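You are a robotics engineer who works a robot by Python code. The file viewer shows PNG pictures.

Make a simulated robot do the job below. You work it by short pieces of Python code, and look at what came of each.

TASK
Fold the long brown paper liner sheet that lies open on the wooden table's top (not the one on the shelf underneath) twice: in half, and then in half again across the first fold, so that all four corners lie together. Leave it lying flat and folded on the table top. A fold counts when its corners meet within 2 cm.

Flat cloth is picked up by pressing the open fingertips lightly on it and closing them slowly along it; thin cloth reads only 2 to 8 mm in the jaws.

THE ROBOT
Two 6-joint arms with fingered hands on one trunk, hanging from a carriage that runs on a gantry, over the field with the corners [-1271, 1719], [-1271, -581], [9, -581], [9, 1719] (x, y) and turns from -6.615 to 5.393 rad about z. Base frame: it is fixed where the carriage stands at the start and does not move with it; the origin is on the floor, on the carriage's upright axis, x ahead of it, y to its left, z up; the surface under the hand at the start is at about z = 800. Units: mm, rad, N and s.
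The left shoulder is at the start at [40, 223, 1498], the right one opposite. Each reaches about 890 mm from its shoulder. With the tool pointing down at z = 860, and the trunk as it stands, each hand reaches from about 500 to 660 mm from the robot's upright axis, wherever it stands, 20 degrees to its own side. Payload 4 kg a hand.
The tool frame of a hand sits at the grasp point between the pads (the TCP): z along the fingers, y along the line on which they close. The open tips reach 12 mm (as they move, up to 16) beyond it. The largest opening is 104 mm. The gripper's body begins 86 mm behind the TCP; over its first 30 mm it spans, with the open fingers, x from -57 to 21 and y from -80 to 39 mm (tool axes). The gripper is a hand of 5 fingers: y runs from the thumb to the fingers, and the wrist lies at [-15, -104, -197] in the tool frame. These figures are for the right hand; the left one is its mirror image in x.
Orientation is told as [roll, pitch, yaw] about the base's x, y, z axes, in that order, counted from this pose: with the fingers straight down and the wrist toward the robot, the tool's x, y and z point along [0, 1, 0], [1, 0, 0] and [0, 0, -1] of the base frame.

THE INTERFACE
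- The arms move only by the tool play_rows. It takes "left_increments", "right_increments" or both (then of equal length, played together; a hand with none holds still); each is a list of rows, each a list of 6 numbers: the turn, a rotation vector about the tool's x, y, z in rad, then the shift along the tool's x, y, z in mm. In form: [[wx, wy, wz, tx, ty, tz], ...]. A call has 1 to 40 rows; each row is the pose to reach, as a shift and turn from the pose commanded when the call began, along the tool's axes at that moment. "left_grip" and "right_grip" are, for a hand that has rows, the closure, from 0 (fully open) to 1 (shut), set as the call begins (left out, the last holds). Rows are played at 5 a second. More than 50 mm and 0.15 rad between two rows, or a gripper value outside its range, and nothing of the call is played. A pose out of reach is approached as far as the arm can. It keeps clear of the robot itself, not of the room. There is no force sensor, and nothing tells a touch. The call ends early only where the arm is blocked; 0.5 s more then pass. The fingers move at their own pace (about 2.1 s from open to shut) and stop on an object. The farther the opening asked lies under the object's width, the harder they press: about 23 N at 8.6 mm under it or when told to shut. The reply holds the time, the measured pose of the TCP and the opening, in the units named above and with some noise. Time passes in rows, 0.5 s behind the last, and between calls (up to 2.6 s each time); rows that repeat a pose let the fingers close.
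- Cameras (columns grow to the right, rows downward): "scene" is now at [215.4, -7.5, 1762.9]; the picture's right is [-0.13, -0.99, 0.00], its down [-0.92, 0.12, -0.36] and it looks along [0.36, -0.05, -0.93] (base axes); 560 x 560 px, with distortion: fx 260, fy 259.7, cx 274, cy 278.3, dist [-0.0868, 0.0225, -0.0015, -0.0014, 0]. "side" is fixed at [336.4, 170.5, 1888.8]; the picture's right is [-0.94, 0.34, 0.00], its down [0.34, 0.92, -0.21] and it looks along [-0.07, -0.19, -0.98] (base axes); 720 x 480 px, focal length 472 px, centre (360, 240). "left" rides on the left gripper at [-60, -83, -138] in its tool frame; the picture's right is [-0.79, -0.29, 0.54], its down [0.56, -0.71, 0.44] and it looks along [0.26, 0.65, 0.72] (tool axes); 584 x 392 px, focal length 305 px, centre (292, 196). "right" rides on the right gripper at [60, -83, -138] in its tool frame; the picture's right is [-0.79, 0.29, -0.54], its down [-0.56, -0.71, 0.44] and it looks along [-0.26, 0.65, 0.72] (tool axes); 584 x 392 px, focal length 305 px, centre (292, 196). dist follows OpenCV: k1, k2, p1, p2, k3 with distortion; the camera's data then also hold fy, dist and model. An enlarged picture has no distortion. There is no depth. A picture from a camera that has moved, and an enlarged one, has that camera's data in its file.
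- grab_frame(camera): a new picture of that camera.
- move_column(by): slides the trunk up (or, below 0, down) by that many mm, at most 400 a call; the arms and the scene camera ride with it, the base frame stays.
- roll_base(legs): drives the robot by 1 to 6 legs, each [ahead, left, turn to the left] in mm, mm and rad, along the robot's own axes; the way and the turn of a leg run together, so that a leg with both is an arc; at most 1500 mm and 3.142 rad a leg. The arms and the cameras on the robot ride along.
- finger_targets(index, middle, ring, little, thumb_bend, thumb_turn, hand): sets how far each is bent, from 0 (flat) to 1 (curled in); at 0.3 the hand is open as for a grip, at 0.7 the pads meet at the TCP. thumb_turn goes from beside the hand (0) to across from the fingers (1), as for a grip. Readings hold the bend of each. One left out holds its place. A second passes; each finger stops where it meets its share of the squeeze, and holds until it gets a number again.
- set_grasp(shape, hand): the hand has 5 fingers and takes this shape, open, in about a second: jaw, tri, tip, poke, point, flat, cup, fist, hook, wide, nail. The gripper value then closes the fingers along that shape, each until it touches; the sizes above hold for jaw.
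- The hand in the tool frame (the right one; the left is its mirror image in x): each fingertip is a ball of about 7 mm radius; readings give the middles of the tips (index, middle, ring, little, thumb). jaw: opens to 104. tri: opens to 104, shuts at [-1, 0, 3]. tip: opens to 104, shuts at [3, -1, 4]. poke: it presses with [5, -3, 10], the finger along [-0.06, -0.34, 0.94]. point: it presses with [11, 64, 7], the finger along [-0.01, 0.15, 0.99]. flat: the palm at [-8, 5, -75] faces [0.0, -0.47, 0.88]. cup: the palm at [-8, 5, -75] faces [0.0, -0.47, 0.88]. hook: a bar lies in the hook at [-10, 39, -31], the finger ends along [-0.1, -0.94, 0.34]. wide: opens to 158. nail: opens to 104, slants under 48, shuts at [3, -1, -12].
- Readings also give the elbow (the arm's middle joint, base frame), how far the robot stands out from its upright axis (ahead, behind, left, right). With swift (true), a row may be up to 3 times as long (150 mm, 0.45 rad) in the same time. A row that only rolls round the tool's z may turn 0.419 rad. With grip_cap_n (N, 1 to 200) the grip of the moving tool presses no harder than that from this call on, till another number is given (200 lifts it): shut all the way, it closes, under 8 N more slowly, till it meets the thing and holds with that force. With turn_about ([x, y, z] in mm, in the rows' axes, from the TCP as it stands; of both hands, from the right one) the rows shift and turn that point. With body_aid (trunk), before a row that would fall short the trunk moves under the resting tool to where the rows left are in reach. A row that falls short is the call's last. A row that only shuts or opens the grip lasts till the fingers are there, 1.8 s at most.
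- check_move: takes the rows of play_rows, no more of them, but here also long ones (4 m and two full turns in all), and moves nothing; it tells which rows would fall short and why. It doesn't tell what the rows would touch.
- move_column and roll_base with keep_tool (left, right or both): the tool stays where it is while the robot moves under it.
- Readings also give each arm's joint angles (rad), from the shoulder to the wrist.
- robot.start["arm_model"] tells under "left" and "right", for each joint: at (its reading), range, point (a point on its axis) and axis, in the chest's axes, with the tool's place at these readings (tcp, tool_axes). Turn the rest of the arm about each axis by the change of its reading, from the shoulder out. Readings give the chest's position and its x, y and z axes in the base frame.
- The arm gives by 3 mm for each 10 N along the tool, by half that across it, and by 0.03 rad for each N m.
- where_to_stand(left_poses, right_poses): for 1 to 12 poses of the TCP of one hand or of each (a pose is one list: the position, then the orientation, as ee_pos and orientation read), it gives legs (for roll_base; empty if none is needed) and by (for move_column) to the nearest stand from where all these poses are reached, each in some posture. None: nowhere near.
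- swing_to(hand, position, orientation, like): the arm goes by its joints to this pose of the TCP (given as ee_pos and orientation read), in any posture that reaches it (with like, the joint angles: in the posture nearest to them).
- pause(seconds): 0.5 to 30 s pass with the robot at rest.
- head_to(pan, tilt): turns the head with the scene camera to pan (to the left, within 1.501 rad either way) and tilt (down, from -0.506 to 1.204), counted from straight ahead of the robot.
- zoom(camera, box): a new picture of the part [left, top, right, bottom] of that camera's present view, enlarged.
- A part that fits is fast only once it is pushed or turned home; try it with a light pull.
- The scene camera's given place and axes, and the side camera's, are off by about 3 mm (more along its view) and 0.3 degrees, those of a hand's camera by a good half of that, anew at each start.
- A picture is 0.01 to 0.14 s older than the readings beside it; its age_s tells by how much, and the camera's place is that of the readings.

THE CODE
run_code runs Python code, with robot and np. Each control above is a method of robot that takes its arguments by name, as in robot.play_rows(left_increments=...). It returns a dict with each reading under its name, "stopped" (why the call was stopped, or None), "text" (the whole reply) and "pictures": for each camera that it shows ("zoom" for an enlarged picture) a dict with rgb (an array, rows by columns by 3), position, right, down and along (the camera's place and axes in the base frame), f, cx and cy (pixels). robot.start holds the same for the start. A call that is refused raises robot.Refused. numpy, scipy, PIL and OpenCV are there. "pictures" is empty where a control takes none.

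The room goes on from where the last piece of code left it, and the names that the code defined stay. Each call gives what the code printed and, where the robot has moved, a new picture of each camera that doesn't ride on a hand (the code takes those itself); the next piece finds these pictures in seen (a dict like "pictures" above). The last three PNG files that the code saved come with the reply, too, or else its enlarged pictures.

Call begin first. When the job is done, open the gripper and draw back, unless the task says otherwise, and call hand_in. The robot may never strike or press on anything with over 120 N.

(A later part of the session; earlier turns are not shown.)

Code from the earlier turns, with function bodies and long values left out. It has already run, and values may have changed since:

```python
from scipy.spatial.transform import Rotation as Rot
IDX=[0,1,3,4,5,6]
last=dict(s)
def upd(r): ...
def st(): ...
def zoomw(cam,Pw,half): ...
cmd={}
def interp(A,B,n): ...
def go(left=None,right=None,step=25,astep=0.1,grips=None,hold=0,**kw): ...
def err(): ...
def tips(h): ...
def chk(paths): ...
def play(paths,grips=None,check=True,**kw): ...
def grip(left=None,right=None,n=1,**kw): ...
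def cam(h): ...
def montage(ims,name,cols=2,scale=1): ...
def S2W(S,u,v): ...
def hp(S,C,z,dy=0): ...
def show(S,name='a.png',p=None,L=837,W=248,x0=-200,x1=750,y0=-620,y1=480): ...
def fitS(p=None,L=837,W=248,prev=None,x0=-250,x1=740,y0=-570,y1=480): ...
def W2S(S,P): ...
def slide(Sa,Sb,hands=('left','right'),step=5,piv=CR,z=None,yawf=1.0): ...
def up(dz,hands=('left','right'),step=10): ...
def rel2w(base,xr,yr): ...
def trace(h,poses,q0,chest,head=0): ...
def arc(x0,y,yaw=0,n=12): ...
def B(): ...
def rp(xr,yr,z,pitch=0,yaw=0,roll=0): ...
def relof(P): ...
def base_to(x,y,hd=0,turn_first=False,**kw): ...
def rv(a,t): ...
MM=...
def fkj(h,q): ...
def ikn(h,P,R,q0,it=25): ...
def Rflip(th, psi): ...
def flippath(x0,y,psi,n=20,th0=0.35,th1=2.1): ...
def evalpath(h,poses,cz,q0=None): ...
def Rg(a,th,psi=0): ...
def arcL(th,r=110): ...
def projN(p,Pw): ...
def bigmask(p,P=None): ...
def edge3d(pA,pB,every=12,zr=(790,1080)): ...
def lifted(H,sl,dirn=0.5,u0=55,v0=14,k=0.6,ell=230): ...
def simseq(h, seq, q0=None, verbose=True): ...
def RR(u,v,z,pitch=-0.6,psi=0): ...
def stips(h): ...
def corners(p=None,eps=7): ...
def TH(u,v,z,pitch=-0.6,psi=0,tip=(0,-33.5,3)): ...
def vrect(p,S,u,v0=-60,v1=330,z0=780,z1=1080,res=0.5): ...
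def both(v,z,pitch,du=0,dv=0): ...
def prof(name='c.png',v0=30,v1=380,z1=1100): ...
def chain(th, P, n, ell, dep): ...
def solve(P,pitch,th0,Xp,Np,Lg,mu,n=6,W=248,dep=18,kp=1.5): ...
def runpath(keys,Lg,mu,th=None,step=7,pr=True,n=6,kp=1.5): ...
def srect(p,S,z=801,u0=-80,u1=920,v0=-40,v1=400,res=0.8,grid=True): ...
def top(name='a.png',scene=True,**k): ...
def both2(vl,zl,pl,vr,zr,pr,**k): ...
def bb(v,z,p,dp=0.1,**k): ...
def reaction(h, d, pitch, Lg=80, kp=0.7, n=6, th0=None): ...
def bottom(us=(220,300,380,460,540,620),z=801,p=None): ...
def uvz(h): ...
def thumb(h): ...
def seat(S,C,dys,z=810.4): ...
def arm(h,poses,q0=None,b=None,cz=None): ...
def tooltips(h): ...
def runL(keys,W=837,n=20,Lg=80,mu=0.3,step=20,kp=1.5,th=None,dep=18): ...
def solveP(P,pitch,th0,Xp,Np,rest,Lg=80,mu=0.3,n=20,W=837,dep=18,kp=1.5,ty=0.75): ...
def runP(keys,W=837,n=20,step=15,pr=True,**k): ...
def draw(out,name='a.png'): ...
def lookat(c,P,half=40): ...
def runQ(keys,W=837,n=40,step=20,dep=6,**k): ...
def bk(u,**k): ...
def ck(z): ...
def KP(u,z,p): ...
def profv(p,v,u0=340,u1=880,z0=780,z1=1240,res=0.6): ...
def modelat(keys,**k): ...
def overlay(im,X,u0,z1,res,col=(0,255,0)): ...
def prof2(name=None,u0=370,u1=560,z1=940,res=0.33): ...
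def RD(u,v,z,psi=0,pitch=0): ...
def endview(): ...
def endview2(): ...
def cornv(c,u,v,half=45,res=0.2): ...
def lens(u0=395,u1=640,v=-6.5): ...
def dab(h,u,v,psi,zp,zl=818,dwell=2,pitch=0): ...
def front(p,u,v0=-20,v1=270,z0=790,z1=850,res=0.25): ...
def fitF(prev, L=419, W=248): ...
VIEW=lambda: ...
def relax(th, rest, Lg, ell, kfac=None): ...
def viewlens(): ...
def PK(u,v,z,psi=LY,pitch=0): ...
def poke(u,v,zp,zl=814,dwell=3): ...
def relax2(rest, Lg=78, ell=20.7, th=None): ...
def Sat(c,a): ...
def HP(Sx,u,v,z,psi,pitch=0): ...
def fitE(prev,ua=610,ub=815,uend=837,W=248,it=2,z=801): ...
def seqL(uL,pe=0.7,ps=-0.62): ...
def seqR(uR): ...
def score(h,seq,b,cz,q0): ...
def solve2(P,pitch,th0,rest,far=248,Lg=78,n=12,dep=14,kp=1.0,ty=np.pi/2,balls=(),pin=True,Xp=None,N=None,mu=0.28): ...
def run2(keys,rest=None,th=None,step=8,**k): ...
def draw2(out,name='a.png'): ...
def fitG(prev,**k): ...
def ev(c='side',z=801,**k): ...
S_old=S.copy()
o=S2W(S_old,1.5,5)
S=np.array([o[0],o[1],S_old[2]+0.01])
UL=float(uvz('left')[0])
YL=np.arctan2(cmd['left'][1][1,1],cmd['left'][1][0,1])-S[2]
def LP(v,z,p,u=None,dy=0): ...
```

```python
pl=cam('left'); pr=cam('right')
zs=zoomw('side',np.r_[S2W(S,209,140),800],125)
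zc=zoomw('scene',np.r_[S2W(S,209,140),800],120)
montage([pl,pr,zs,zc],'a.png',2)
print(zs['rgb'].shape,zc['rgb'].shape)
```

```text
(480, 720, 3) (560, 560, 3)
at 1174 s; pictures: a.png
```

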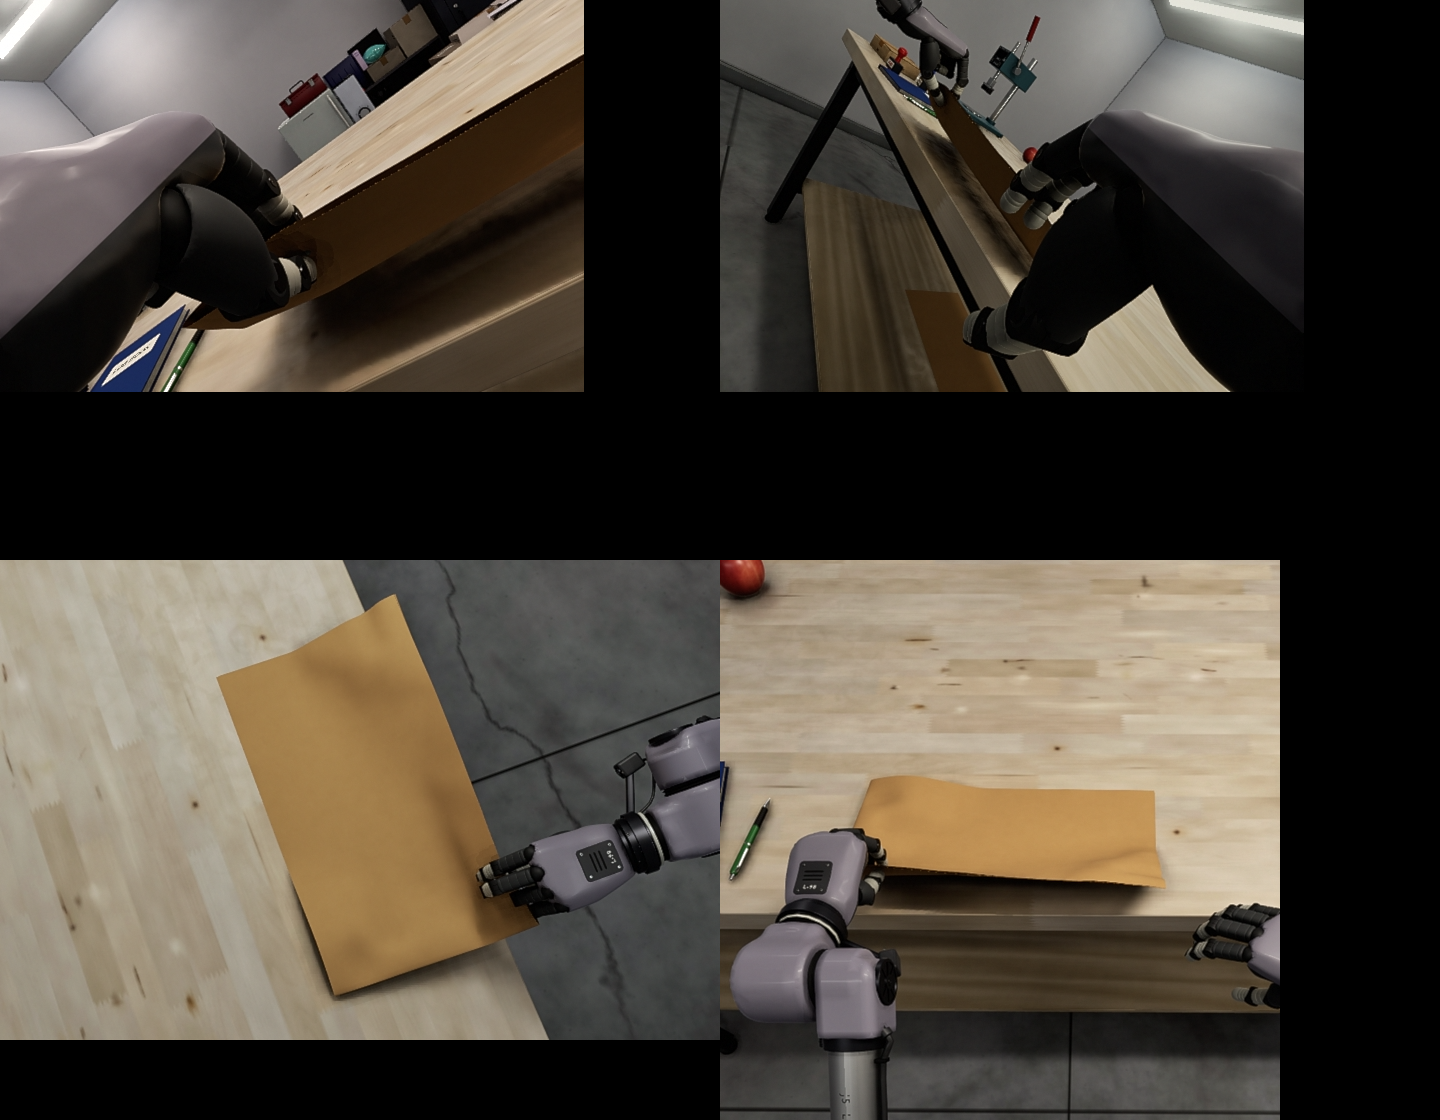

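```python
print(np.round(arm('left',[LP(66,900,-0.45),LP(82,917,-0.3)]),2))
go(left=LP(66,900,-0.45),step=8,astep=0.05)
go(left=LP(82,917,-0.3),step=8,astep=0.05)
st()
pl=cam('left'); pr=cam('right')
zs=zoomw('side',np.r_[S2W(S,209,140),800],125)
zc=zoomw('scene',np.r_[S2W(S,209,140),800],120)
montage([pl,pr,zs,zc],'a.png',2)
```

```text
[[ 0.    0.44  0.38  0.35 -0.02  0.    1.8  -0.   -1.06 -0.02]
 [ 0.    0.46  0.38  0.51 -0.02  0.    1.7  -0.01 -1.26 -0.02]]
left [15.7, 169.6, 917.1] [0.004, -0.298, -0.019] w 4.6 q [0.522, -0.017, 0.0, 1.676, 0.0, -1.253, -0.023]
right [-150.4, -237.0, 880.1] [0.003, -0.6, 0.985] w 64.0 q [0.08, 0.276, 0.0, 2.105, 1.168, -1.203, -0.703]
base [-642.8, -93.1, 0.005] chest [-646.5, -95.2, 1202.0] t 1176.1
at 1176 s; pictures: scene, side, a.png
```

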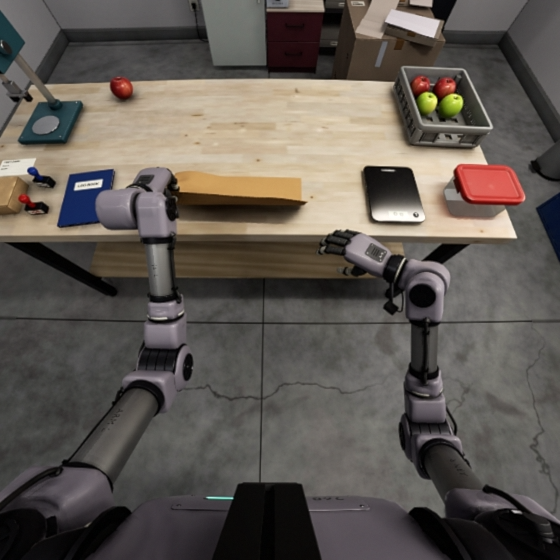

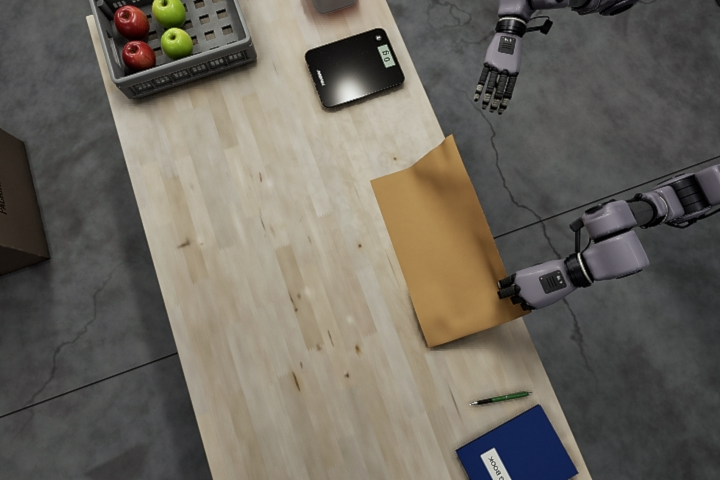

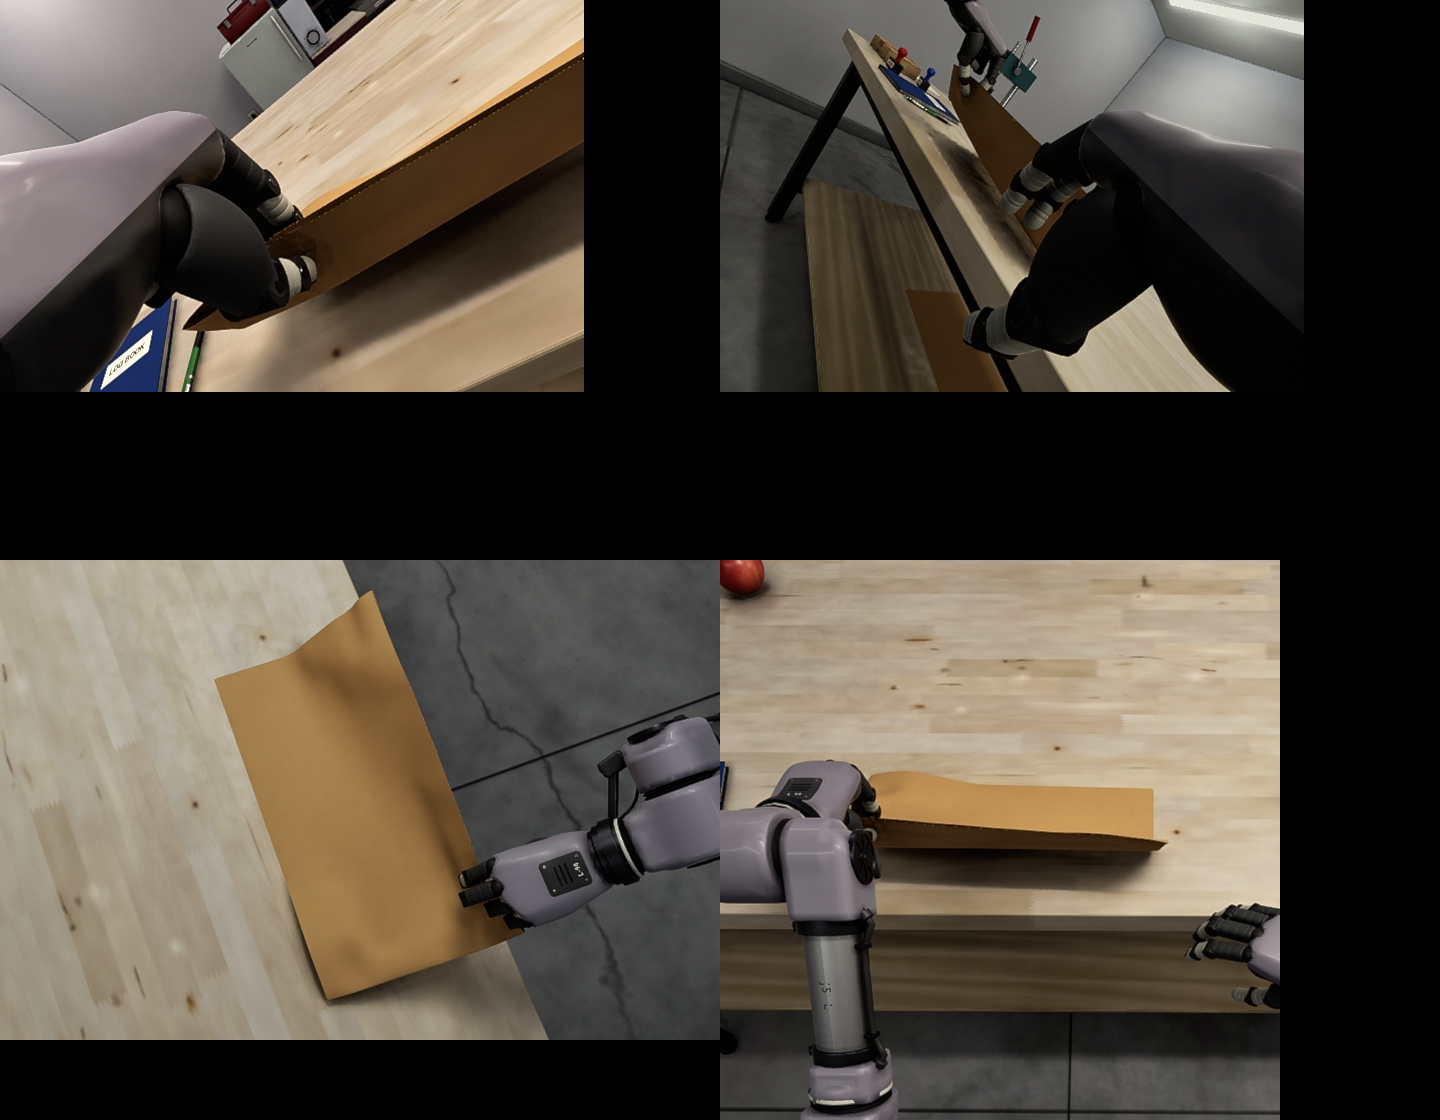

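```python
b0=np.array(B()); print(b0, W2S(S,b0))
bT=np.r_[S2W(S,295,-262),0.0]; print(bT)
q=None
for f,cz in [(0,1202),(0.2,1202),(0.2,1290),(0.5,1290),(0.5,1380),(0.75,1380),(0.75,1420),(1,1420)]:
    b=b0+(bT-b0)*f
    o=arm('left',[cmd['left']],q0=q,b=b,cz=cz); q=o[-1,3:]
    print(f,cz,np.round(o[-1],2))
keys=[(82,917,-0.3),(120,937,0.05),(162,935,0.4),(193,912,0.62),(200,870,0.75),(268,835,0.8),(226,830,0.8)]
print(np.round(arm('left',[LP(*k) for k in keys],q0=q,b=bT,cz=1420),2))
for u in (250,300,350):
    print(u,np.round(arm('right',[RD(u,232,900,np.pi/2)]*3+[RD(u,232,810,np.pi/2)],b=bT,cz=1420)[-1],2))
print(np.round(arm('right',[RD(350,190,810,np.pi/2)]*3+[RD(350,150,810,np.pi/2),RD(290,150,810,np.pi/2)],b=bT,cz=1420),2))
print(robot.start['arm_model']['left'] if False else [ (j['range']) for j in robot.start['arm_model']['left']['joints']] if 'joints' in robot.start['arm_model']['left'] else robot.start['arm_model']['left'].keys())
```

```text
[-642.8    -93.1      0.005] (np.float64(335.9973525528591), np.float64(-573.4308152648447))
[-331.223  -53.229    0.   ]
0 1202 [ 0.    0.46  0.38  0.51 -0.02  0.    1.7  -0.01 -1.26 -0.02]
0.2 1202 [ 0.    0.4   0.34  0.36 -0.06  0.    1.95 -0.04 -1.36 -0.04]
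0.2 1290 [ 0.    0.44  0.35  0.23 -0.05  0.    1.81 -0.03 -1.1  -0.03]
0.5 1290 [ 0.    0.37  0.27 -0.02 -0.13  0.    2.12 -0.06 -1.16 -0.09]
0.5 1380 [ 0.    0.42  0.3  -0.1  -0.1   0.    1.9  -0.05 -0.86 -0.06]
0.75 1380 [ 0.    0.4   0.23 -0.32 -0.17  0.    2.1  -0.05 -0.83 -0.13]
0.75 1420 [ 0.    0.41  0.26 -0.33 -0.14  0.    1.98 -0.05 -0.7  -0.11]
1 1420 [ 0.    0.42  0.19 -0.56 -0.22  0.    2.13 -0.01 -0.62 -0.22]
[[ 0.    0.42  0.19 -0.56 -0.22  0.    2.13 -0.01 -0.62 -0.22]
 [ 0.    0.37  0.18 -0.24 -0.22  0.    2.1  -0.14 -1.26 -0.13]
 [ 0.    0.43  0.24  0.11 -0.16  0.    1.8  -0.15 -1.66 -0.05]
 [ 0.    0.47  0.27  0.32 -0.12  0.    1.44 -0.11 -1.73  0.  ]
 [ 0.    0.36  0.3   0.43 -0.1   0.    1.12 -0.08 -1.66  0.03]
 [ 0.05  0.02 -0.11  1.02 -0.07  0.   -0.08 -0.03 -1.09  0.07]
 [ 0.    0.16 -0.32  1.07 -0.08  0.   -0.29 -0.03 -0.94  0.08]]
250 [ 0.    0.18  0.04  0.54 -0.36  0.    0.7   0.36 -1.17 -1.52]
300 [ 0.    0.23  0.11  0.48 -0.29  0.    0.84  0.41 -1.28 -1.55]
350 [ 0.    0.26  0.2   0.45 -0.2   0.    0.93  0.47 -1.35 -1.58]
[[ 0.    0.36  0.17  0.29 -0.23  0.    1.17  0.43 -1.43 -1.56]
 [ 0.    0.36  0.17  0.29 -0.23  0.    1.17  0.43 -1.43 -1.56]
 [ 0.    0.36  0.17  0.29 -0.23  0.    1.17  0.43 -1.43 -1.56]
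 [ 0.    0.42  0.15  0.15 -0.25  0.    1.34  0.4  -1.48 -1.56]
 [ 0.    0.4   0.03  0.17 -0.38  0.    1.25  0.28 -1.4  -1.55]]
dict_keys(['at', 'range', 'point', 'axis', 'slides', 'tcp', 'tool_axes'])
at 1176 s; pictures: none, as the robot has not moved
```

```python
T=rp(520,-260,1000,-0.6,0.6)
print(np.round(arm('right',interp(cmd['right'],T,5)),2))
go(right=T,step=25)
L0=cmd['left']
def bk2(b):
    base_to(b[0],b[1],b[2],keep_tool='left'); print('base',B(),'L',uvz('left'),last['left_orientation'],last['stopped'])
bk2(b0+(bT-b0)*0.2); ck(1290)
bk2(b0+(bT-b0)*0.5); ck(1380)
st()
```

```text
[[ 0.    0.31  0.34  0.06  0.37  0.    2.17  1.14 -1.13 -0.58]
 [ 0.    0.29  0.3   0.07  0.45  0.    2.22  1.11 -1.07 -0.45]
 [ 0.    0.27  0.26  0.07  0.54  0.    2.25  1.07 -1.01 -0.32]
 [ 0.    0.25  0.24  0.08  0.64  0.    2.28  1.03 -0.96 -0.18]
 [ 0.    0.23  0.22  0.08  0.74  0.    2.3   0.98 -0.91 -0.04]]
base [-581.8, -86.6, 0.006] L [ 70.3  83.  916.4] [0.006, -0.3, -0.02] None
col None 1289.6 [ 71.4  83.4 916. ]
base [-496.1, -75.0, -0.002] L [ 69.4  80.4 916.9] [0.004, -0.3, -0.025] None
col None 1379.0 [ 69.4  80.4 916.9]
left [12.0, 171.2, 917.0] [0.004, -0.3, -0.025] w 4.6 q [-0.086, -0.086, 0.0, 1.89, -0.038, -0.859, -0.065]
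right [31.1, -331.2, 1178.4] [0.004, -0.6, 0.594] w 64.0 q [0.108, 0.707, 0.0, 2.285, 0.972, -0.939, -0.051]
base [-496.1, -75.0, -0.002] chest [-493.0, -72.6, 1379.0] t 1193.7
at 1194 s; pictures: scene, side
```

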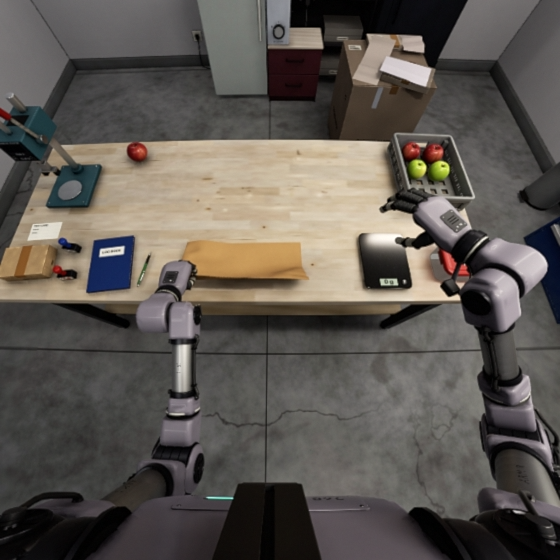

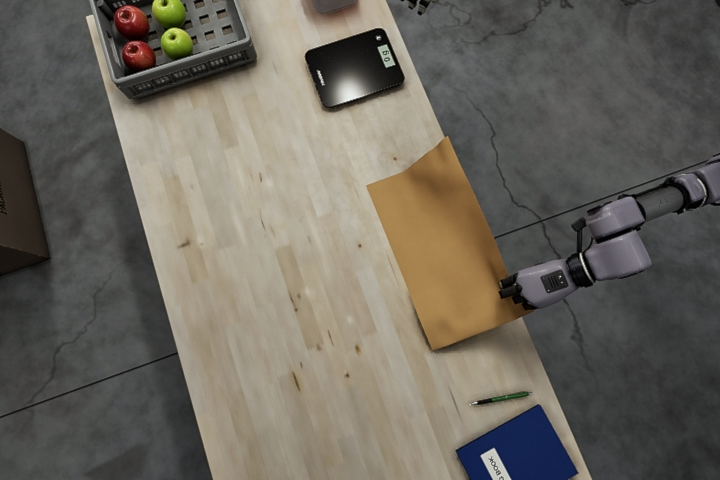

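```python
bk2(b0+(bT-b0)*0.75); ck(1420)
bk2(bT)
go(left=LP(82,917,-0.3),step=5,astep=0.02)
st()
a=ev('side'); b=ev('scene')
montage([a,b],'a.png',2)
```

```text
base [-408.6, -57.8, 0.001] L [ 70.6  80.8 916.9] [0.004, -0.3, -0.023] None
col None 1417.4 [ 70.4  80.9 917.2]
base [-358.6, -58.4, 0.001] L [ 70.8  80.9 917.3] [0.004, -0.3, -0.025] None
left [13.5, 169.8, 916.8] [0.005, -0.299, -0.016] w 4.6 q [-0.483, -0.185, 0.0, 2.091, -0.03, -0.66, -0.171]
right [166.3, -315.8, 1219.9] [0.002, -0.6, 0.596] w 64.0 q [0.112, 0.71, 0.0, 2.286, 0.974, -0.942, -0.045]
base [-358.6, -58.4, 0.001] chest [-358.2, -58.0, 1417.3] t 1205.0
at 1205 s; pictures: scene, side, a.png
```

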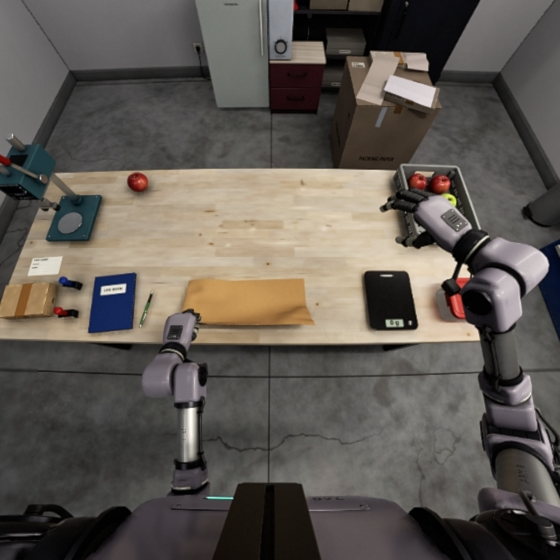

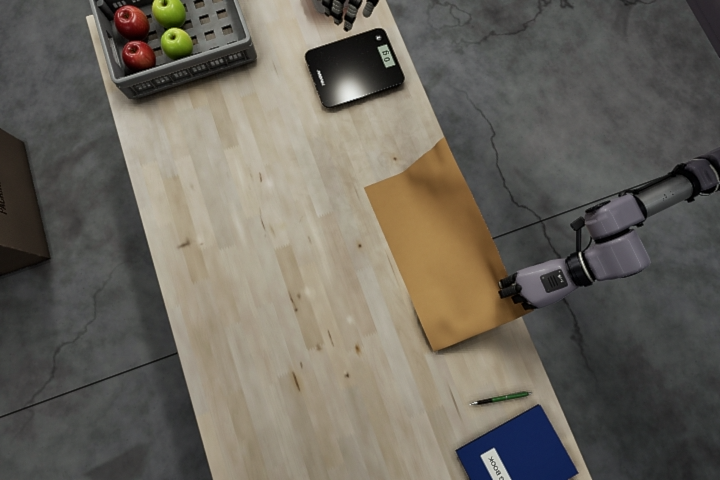

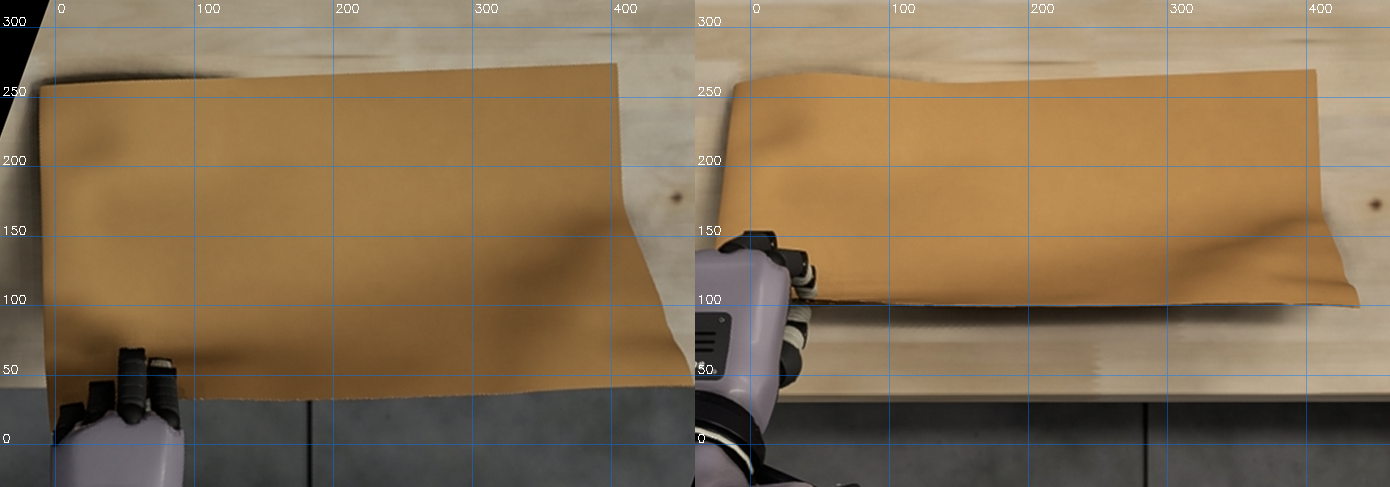

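```python
S_old=np.array(S)
c=S2W(S,405,271); a=S[2]+0.037
tmp=np.array([0,0,a]); o=c-S2W(tmp,418,248)
S=np.array([o[0],o[1],a]); print(S, uvz('left'), W2S(S,B()))
r=upd(robot.set_grasp(shape='flat',hand='right'))
print(np.round(tooltips('right'),1))
print([ (k,v) for k,v in r.items() if 'right' in k])
print(YL)
print(MM['right'][5], IDX)
montage([cam('right'),zoomw('scene',cmd['right'][0],150)],'a.png')
```

```text
[-60.438 244.334   0.033] [ 77.   71.5 917. ] (np.float64(292.6131834537278), np.float64(-308.1004879675285))
[[ 15.2  91.8 -20.3]
 [ -9.6 104.  -17.8]
 [-33.6  91.1 -17.8]
 [-59.4  71.9 -32.1]
 [ 46.9  52.5 -45.2]]
[('right_ee_pos', [166.2, -315.6, 1220.0]), ('right_orientation', [0.004, -0.602, 0.595]), ('right_gripper_width', 96.1), ('right_shape', 'flat'), ('right_bend', [0.04, 0.02, 0.06, 0.06, 0.32, 0.07]), ('right_fingertips', [[15.2, 91.8, -20.3], [-9.6, 104.0, -17.8], [-33.6, 91.1, -17.8], [-59.4, 71.9, -32.1], [46.9, 52.5, -45.2]]), ('right_joint angles', [0.112, 0.709, 0.0, 2.286, 0.974, -0.942, -0.045]), ('right_elbow', [-259.0, -506.3, 1161.7])]
-0.009999999999999998
[[-1.152  2.967]
 [-0.401  2.566]
 [ 0.035  2.513]
 [-2.862  2.862]
 [-2.007  2.007]
 [-3.002  3.002]] [0, 1, 3, 4, 5, 6]
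at 1206 s; pictures: scene, side, a.png
```

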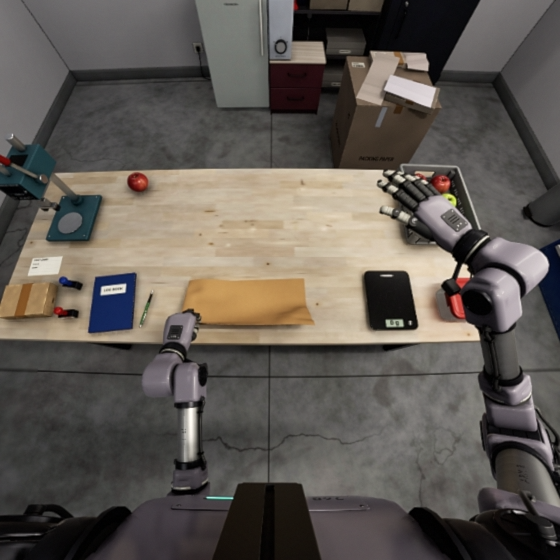

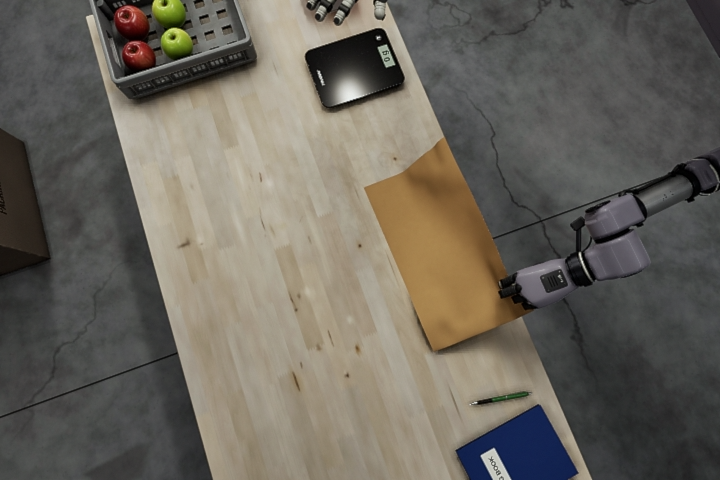

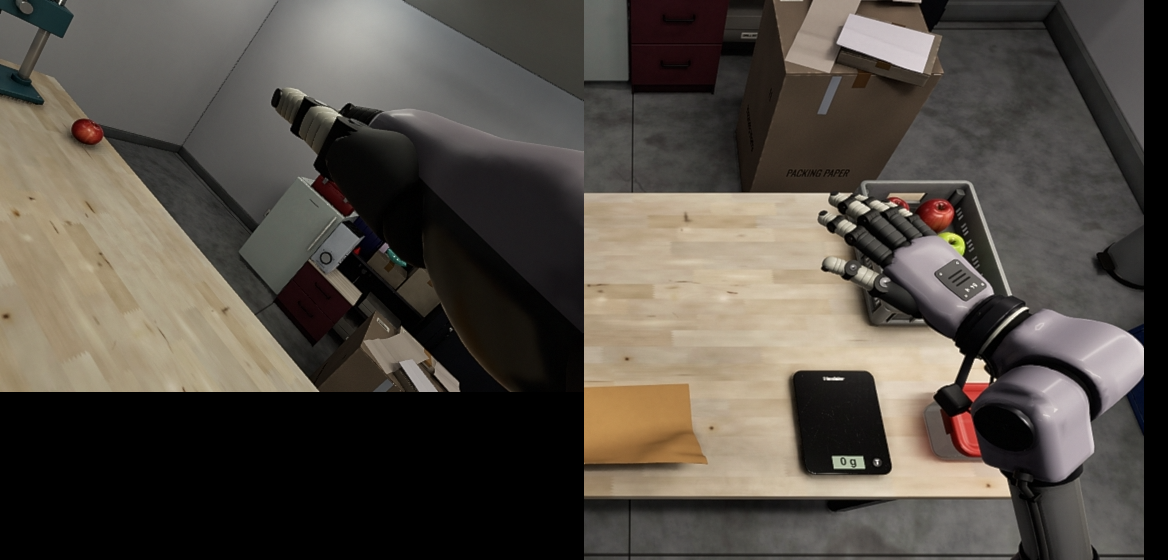

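```python
FT=np.array([-9.6,104,-17.8])
def FP(u,v,z,psi,pitch=-0.15): 
    P,R=RR(u,v,z,pitch,psi); return (P-R@FT,R)
Lseq=[LP(*k) for k in [(71,917,-0.3),(120,937,0.05),(162,935,0.4),(193,912,0.62),(200,870,0.75)]]
qL=last['left_joint angles']; qR=[0.3,-0.2,0,1.17,0.43,-1.43,-1.56]
res=[]
import time; t0=time.time()
for hd in (0,0.3,0.6,0.9):
  for psi in (1.57,1.9,2.2):
    Rseq=[FP(40,190,860,psi),FP(40,190,805,psi)]
    best=None
    for cz in (1360,1420):
      for fr in (330,370,410,450):
        for la in (-40,0,40,80,120,160,200):
            # base so that point (u=130,v=130) is at forward fr+40 , left la
            c=S2W(S,130,130); b=np.r_[c-Rot.from_euler('z',hd).apply([fr+40,la,0])[:2],hd]
            sr=score('right',Rseq,b,cz,qR)
            if sr[0]>0.01 or sr[3]<-0.3: continue
            sl=score('left',Lseq,b,cz,qL)
            if sl[0]>0.01: continue
            m=min(sl[3]+0.3,sr[3]+0.3,sl[1]-0.1,sr[1]-0.1,(sl[4]-0.45)/2,(sr[4]-0.45)/2,sl[2],sr[2])
            if best is None or m>best[0]: best=(m,cz,fr,la,np.round(b,2),np.round(sl,2),np.round(sr,2))
    print(hd,psi,best)
print(time.time()-t0)
```

```text
0 1.57 (np.float64(-0.6249358811427845), 1420, 370, 0, array([-336.17,  118.75,    0.  ]), array([   0.  ,    0.17,   -0.52,   -0.92,    0.85, 1138.32,   -0.42]), array([   0.  ,    0.18,    0.15,   -0.25,    0.74, 1115.62,   -1.23]))
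0 1.9 (np.float64(-0.9237781590376481), 1360, 370, 0, array([-336.17,  118.75,    0.  ]), array([   0.  ,    0.15,   -0.82,   -1.22,    1.07, 1091.65,   -0.61]), array([   0.  ,    0.01,    0.14,   -0.26,    0.4 , 1099.49,   -1.39]))
0 2.2 None
0.3 1.57 (np.float64(-0.412087506774159), 1420, 370, 0, array([-317.86,   -2.42,    0.3 ]), array([   0.  ,    0.17,   -0.31,   -0.71,    0.59, 1143.25,   -0.75]), array([   0.  ,    0.31,    0.15,   -0.25,    1.05, 1097.74,   -1.13]))
0.3 1.9 (np.float64(-0.30095663253343724), 1360, 410, 40, array([-344.25,  -52.45,    0.3 ]), array([   0.  ,    0.2 ,   -0.2 ,   -0.6 ,    0.67, 1074.1 ,   -0.99]), array([   0.  ,    0.05,    0.14,   -0.27,    0.43, 1097.23,   -1.2 ]))
0.3 2.2 (np.float64(-0.7016384642214066), 1360, 330, 0, array([-279.65,    9.4 ,    0.3 ]), array([   0.  ,    0.24,   -0.6 ,   -1.  ,    1.1 , 1099.9 ,   -0.95]), array([   0.  ,    0.16,    0.17,   -0.24,    0.7 , 1081.9 ,   -1.53]))
0.6 1.57 (np.float64(-0.29081221772667126), 1420, 370, 0, array([-264.56, -112.76,    0.6 ]), array([   0.  ,    0.01,   -0.19,   -0.59,    0.09, 1110.89,   -1.02]), array([   0.  ,    0.37,    0.11,   -0.29,    1.25, 1090.14,   -0.96]))
0.6 1.9 (np.float64(-0.1818404087688899), 1360, 410, 40, array([-274.99, -168.36,    0.6 ]), array([   0.  ,    0.12,   -0.08,   -0.48,    0.44, 1029.1 ,   -1.2 ]), array([   0.  ,    0.29,    0.13,   -0.27,    1.02, 1060.  ,   -1.22]))
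0.6 2.2 (np.float64(-0.15229000265699727), 1420, 330, 80, array([-186.37, -156.2 ,    0.6 ]), array([   0.  ,    0.31,   -0.05,   -0.45,    0.94, 1092.47,   -0.96]), array([   0.  ,    0.1 ,    0.1 ,   -0.3 ,    0.54, 1127.79,   -1.14]))
0.9 1.57 (np.float64(-0.4257590999742488), 1420, 330, -40, array([-187.5 , -146.22,    0.9 ]), array([   0.  ,    0.04,   -0.32,   -0.73,    0.21, 1106.43,   -1.24]), array([   0.  ,    0.38,    0.12,   -0.28,    1.52, 1084.56,   -0.81]))
0.9 1.9 (np.float64(-0.20920825283232797), 1420, 370, 40, array([-149.7 , -227.28,    0.9 ]), array([   0.  ,    0.09,   -0.11,   -0.51,    0.35, 1076.36,   -1.2 ]), array([   0.  ,    0.36,    0.11,   -0.29,    1.19, 1093.16,   -0.96]))
0.9 2.2 (np.float64(-0.13418207011746397), 1360, 410, 80, array([-143.23, -283.48,    0.9 ]), array([   0.  ,    0.15,   -0.03,   -0.43,    0.53, 1016.5 ,   -1.29]), array([   0.  ,    0.27,    0.12,   -0.28,    0.95, 1065.8 ,   -1.19]))
12.760967493057251
at 1206 s; pictures: none, as the robot has not moved
```

```python
for ut in (100,150,200):
 for hd in (0.033,0.3,0.6):
  best=None
  for psi in (1.57,1.8,2.1):
    Rseq=[FP(ut,220,860,psi),FP(ut,220,805,psi)]
    for cz in (1380,1420):
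      for fr in (330,370,410):
        for la in (20,50,80,110,140,170):
            c=S2W(S,130,130); b=np.r_[c-Rot.from_euler('z',hd).apply([fr+40,la,0])[:2],hd]
            sr=score('right',Rseq,b,cz,qR)
            if sr[0]>0.01 or sr[3]<-0.32: continue
            sl=score('left',Lseq,b,cz,qL)
            if sl[0]>0.01: continue
            m=min(sl[3]+0.3,sr[3]+0.3,sl[1]-0.1,sr[1]-0.1,(sl[4]-0.45)/2,(sr[4]-0.45)/2,sl[2],sr[2])
            if best is None or m>best[0]: best=(round(m,2),psi,cz,fr,la,np.round(b,2).tolist(),np.round(sl,2).tolist(),np.round(sr,2).tolist())
  print(ut,hd,best)
```

```text
100 0.033 (np.float64(-0.36), 1.57, 1420, 330, 80, [-293.33, 26.58, 0.03], [0.0, 0.28, -0.25, -0.66, 1.18, 1108.68, -0.56], [0.0, 0.21, 0.11, -0.29, 0.82, 1113.43, -1.21])
100 0.3 (np.float64(0.0), 1.57, 1420, 410, 110, [-323.57, -119.33, 0.3], [0.0, 0.11, 0.12, -0.28, 0.46, 1085.62, -0.82], [0.0, 0.11, 0.1, -0.3, 0.57, 1127.08, -0.92])
100 0.6 (np.float64(-0.01), 2.1, 1380, 370, 140, [-185.51, -228.3, 0.6], [0.0, 0.31, 0.11, -0.29, 0.96, 1034.77, -0.96], [0.0, 0.23, 0.09, -0.31, 0.86, 1086.54, -1.25])
150 0.033 (np.float64(-0.06), 1.57, 1420, 330, 140, [-291.35, -33.39, 0.03], [0.0, 0.35, 0.04, -0.36, 1.23, 1088.38, -0.58], [0.0, 0.21, 0.09, -0.31, 0.8, 1115.83, -1.19])
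150 0.3 (np.float64(0.04), 1.8, 1420, 370, 140, [-276.49, -136.16, 0.3], [0.0, 0.28, 0.18, -0.23, 0.89, 1080.9, -0.77], [0.0, 0.14, 0.15, -0.25, 0.65, 1120.74, -1.14])
150 0.6 (np.float64(0.04), 2.1, 1380, 410, 140, [-218.52, -250.89, 0.6], [0.0, 0.19, 0.14, -0.26, 0.65, 1035.66, -1.01], [0.0, 0.21, 0.18, -0.22, 0.83, 1084.02, -1.29])
200 0.033 (np.float64(0.03), 1.57, 1380, 370, 170, [-330.34, -64.69, 0.03], [0.0, 0.34, 0.17, -0.23, 1.17, 1040.82, -0.76], [0.0, 0.22, 0.13, -0.27, 0.84, 1085.69, -1.29])
200 0.3 (np.float64(0.09), 1.57, 1380, 410, 140, [-314.7, -147.99, 0.3], [0.0, 0.23, 0.19, -0.21, 0.76, 1038.66, -0.92], [0.0, 0.34, 0.19, -0.21, 1.16, 1060.12, -1.24])
200 0.6 (np.float64(0.09), 2.1, 1380, 410, 170, [-201.58, -275.65, 0.6], [0.0, 0.21, 0.2, -0.2, 0.7, 1038.01, -0.94], [0.0, 0.29, 0.19, -0.21, 1.03, 1069.09, -1.36])
at 1206 s; pictures: none, as the robot has not moved
```

```python
b0=np.array(B()); bT=np.array([-276.5,-136.2,0.3])
for f in (1/3,2/3,1):
    b=b0+(bT-b0)*f
    base_to(b[0],b[1],b[2],turn_first=True,keep_tool='left'); print(B(),uvz('left'),last['left_orientation'],last['stopped'])
st()
Rs=[FP(150,235,900,1.8),FP(150,235,805,1.8)]
print(np.round(arm('right',interp(cmd['right'],Rs[0],6)+Rs),2))
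print(np.round(arm('left',Lseq),2))
montage([ev('side'),ev('scene')],'a.png',2)
```

```text
[-329.3, -85.4, 0.098] [ 77.4  70.5 917.1] [0.007, -0.301, -0.016] None
[-307.6, -111.8, 0.2] [ 76.2  69.6 915.9] [0.009, -0.301, -0.011] None
[-278.2, -143.0, 0.303] [ 77.5  69.6 916.9] [0.011, -0.304, -0.009] None
left [11.7, 169.2, 916.9] [0.011, -0.304, -0.009] w 4.6 q [-0.468, -0.056, 0.0, 2.136, 0.333, -0.784, -0.489]
right [298.7, -230.4, 1218.6] [0.002, -0.6, 0.902] w 96.1 q [0.112, 0.71, 0.0, 2.286, 0.974, -0.942, -0.045]
base [-278.2, -143.0, 0.303] chest [-278.8, -138.7, 1418.3] t 1220.7
[[ 0.    0.29  0.3   0.14  0.45  0.    2.22  1.   -1.16 -0.35]
 [ 0.    0.34  0.41  0.16  0.24  0.    2.11  0.96 -1.33 -0.62]
 [ 0.    0.39  0.46  0.18  0.06  0.    1.96  0.88 -1.47 -0.86]
 [ 0.    0.43  0.32  0.22 -0.09  0.    1.76  0.77 -1.54 -1.09]
 [ 0.    0.44  0.21  0.29 -0.19  0.    1.5   0.65 -1.54 -1.29]
 [ 0.    0.34  0.13  0.4  -0.27  0.    1.15  0.55 -1.46 -1.47]
 [ 0.    0.34  0.13  0.4  -0.27  0.    1.15  0.55 -1.46 -1.47]
 [ 0.    0.03  0.2   0.72 -0.2   0.    0.27  0.77 -1.01 -1.84]]
[[ 0.    0.38  0.37 -0.46 -0.03  0.    2.13  0.32 -0.77 -0.43]
 [ 0.    0.38  0.23 -0.11 -0.17  0.    2.02  0.03 -1.34 -0.34]
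 [ 0.    0.46  0.19  0.22 -0.21  0.    1.66 -0.14 -1.64 -0.29]
 [ 0.    0.41  0.2   0.44 -0.2   0.    1.25 -0.18 -1.67 -0.22]
 [ 0.    0.27  0.22  0.57 -0.18  0.    0.87 -0.17 -1.56 -0.16]]
at 1221 s; pictures: scene, side, a.png
```

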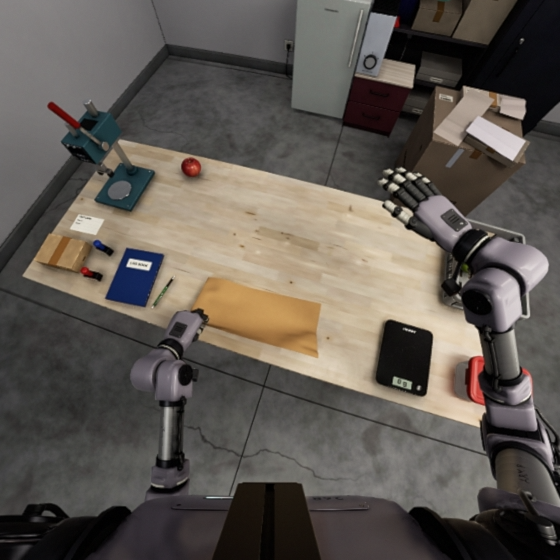

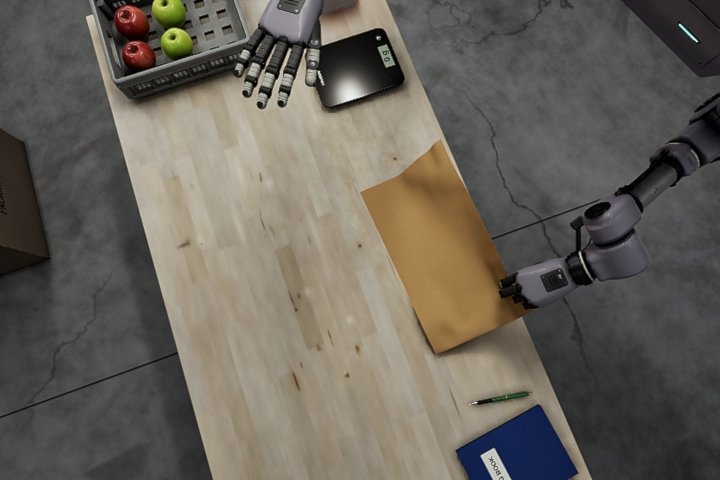

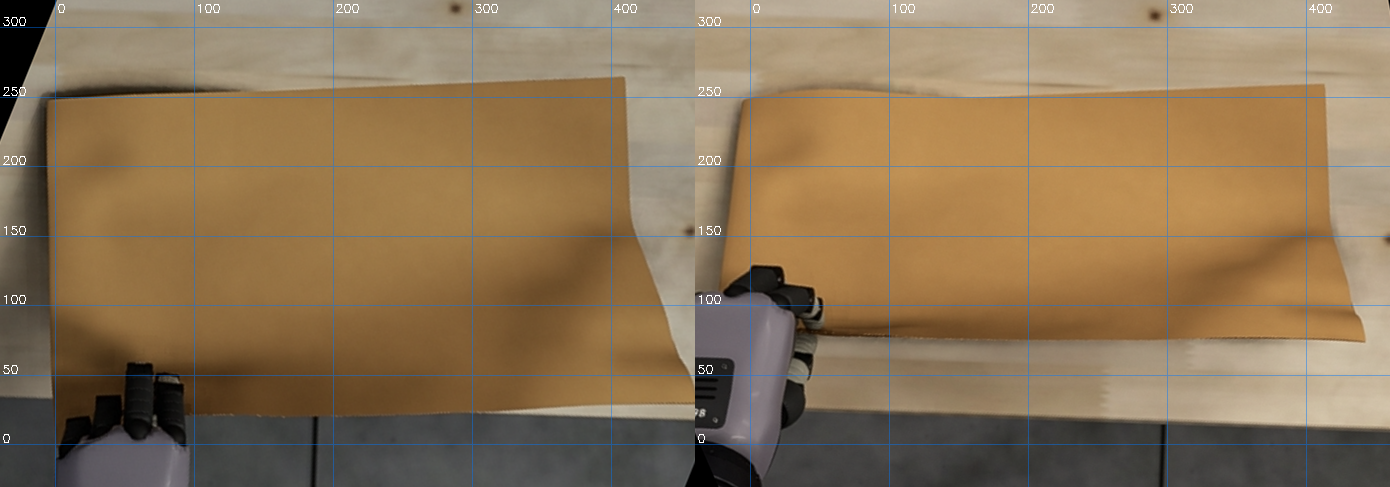

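```python
ck(1375)
c=S2W(S,411,262); a=S[2]+0.036
o=c-S2W(np.array([0,0,a]),418,248); S=np.array([o[0],o[1],a]); print(S,uvz('left'))
Rs=[FP(155,232,1000,1.72),FP(155,232,850,1.72),FP(155,232,805,1.72)]
Lseq=[LP(*k) for k in [(65,917,-0.3),(120,937,0.05),(162,935,0.4),(193,912,0.62),(200,870,0.75)]]
print(np.round(arm('right',interp(cmd['right'],Rs[0],4)+Rs),2))
print(np.round(arm('left',Lseq),2))
go(right=Rs[0],step=30,grip_cap_n=200)
go(right=Rs[1],step=15)
print(np.round(stips('right'),1))
montage([ev('side'),ev('scene'),cam('right'),cam('left')],'a.png',2)
```

```text
col None 1376.5 [ 76.9  70.5 917. ]
[-61.248 242.109   0.069] [ 77.3  68.7 917. ]
[[ 0.    0.3   0.3   0.2   0.35  0.    2.22  0.97 -1.31 -0.39]
 [ 0.    0.34  0.41  0.26  0.05  0.    2.09  0.86 -1.6  -0.69]
 [ 0.    0.38  0.21  0.31 -0.19  0.    1.9   0.66 -1.77 -0.97]
 [ 0.    0.43  0.03  0.38 -0.37  0.    1.61  0.44 -1.81 -1.22]
 [ 0.    0.43  0.03  0.38 -0.37  0.    1.61  0.44 -1.81 -1.22]
 [ 0.    0.34  0.13  0.37 -0.27  0.    1.16  0.54 -1.41 -1.46]
 [ 0.    0.25  0.16  0.43 -0.24  0.    0.93  0.59 -1.27 -1.55]]
[[ 0.    0.34  0.25 -0.48 -0.07  0.    2.26  0.24 -0.88 -0.37]
 [ 0.    0.34  0.21 -0.07 -0.2   0.    2.12 -0.02 -1.47 -0.32]
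 [ 0.    0.43  0.18  0.26 -0.22  0.    1.74 -0.16 -1.76 -0.26]
 [ 0.    0.44  0.2   0.46 -0.2   0.    1.35 -0.18 -1.79 -0.2 ]
 [ 0.    0.33  0.22  0.56 -0.18  0.    1.03 -0.17 -1.7  -0.15]]
Traceback (most recent call last):
  File "code165", line 8, in <module>
    go(right=Rs[0],step=30,grip_cap_n=200)
    ~~^^^^^^^^^^^^^^^^^^^^^^^^^^^^^^^^^^^^
  File "code7", line 39, in go
    return play({h:interp(cmd[h],t,n)+[t]*hold for h,t in T.items()},grips,**kw)
  File "code9", line 12, in play
    if bad: raise RuntimeError('would fall short: %s'%bad)
            ^^^^^^^^^^^^^^^^^^^^^^^^^^^^^^^^^^^^^^^^^^^^^^
RuntimeError: would fall short: [('right hand would fall short', "row 10, 11, 12 (row 10: the arm would meet the robot's body; short by 21.0 mm and 0.07 rad; another posture of the arm reaches the last pose; with body_aid the robot looks for a place from which the rows are in reach)")]
at 1224 s; pictures: scene, side
```

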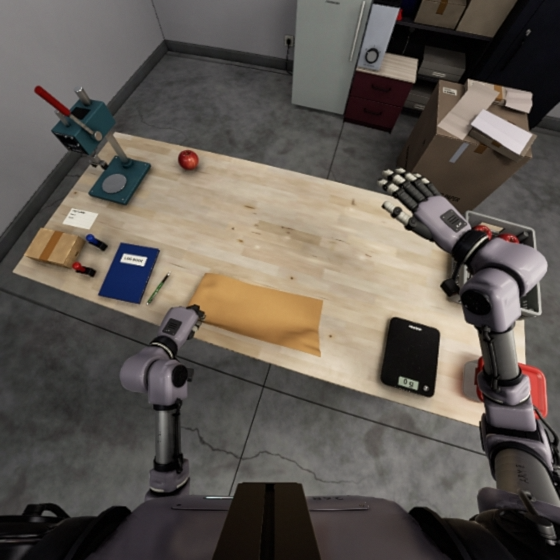

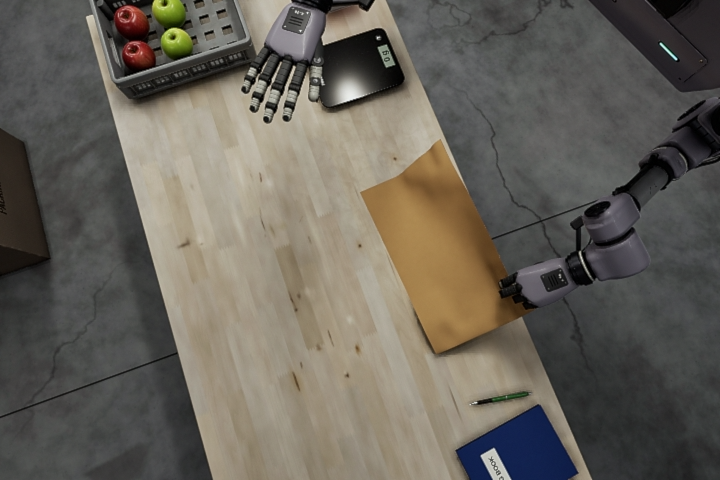

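```python
def path(h,keys,step=25,astep=0.1):
    pl=[]; A=cmd[h]
    for K in keys:
        n=max(1,int(np.ceil(np.linalg.norm(K[0]-A[0])/step)),int(np.ceil(Rot.from_matrix(A[1].T@K[1]).magnitude()/astep)))
        pl+=interp(A,K,n); A=K
    return pl
for ut in (155,170,185):
    K=[FP(290,260,960,1.72),FP(ut+30,240,860,1.72),FP(ut,232,835,1.72),FP(ut,232,803,1.72)]
    pl_=path('right',K); print(ut,len(pl_),chk({'right':pl_}))
print(chk({'left':path('left',Lseq,15)}))
```

```text
155 22 [('right hand would fall short', "row 19, 20, 21, 22 (row 19: the arm would meet the robot's body; short by 19.0 mm and 0.0 rad; another posture of the arm reaches the last pose; with body_aid the robot looks for a place from which the rows are in reach)")]
170 22 [('right hand would fall short', "row 20, 21 (row 20: the arm would meet the robot's body; short by 20.0 mm and 0.0 rad; another posture of the arm reaches the last pose; with body_aid the robot looks for a place from which the rows are in reach)")]
185 22 []
[('left hand would fall short', "row 5, 6, 7, 8, 9, 10, 11, 12, 13, 14, 15 (row 5: the arm would meet the robot's body; short by 5.0 mm and 0.035 rad; another posture of the arm reaches the last pose; with body_aid the robot looks for a place from which the rows are in reach)")]
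at 1224 s; pictures: scene, side
```

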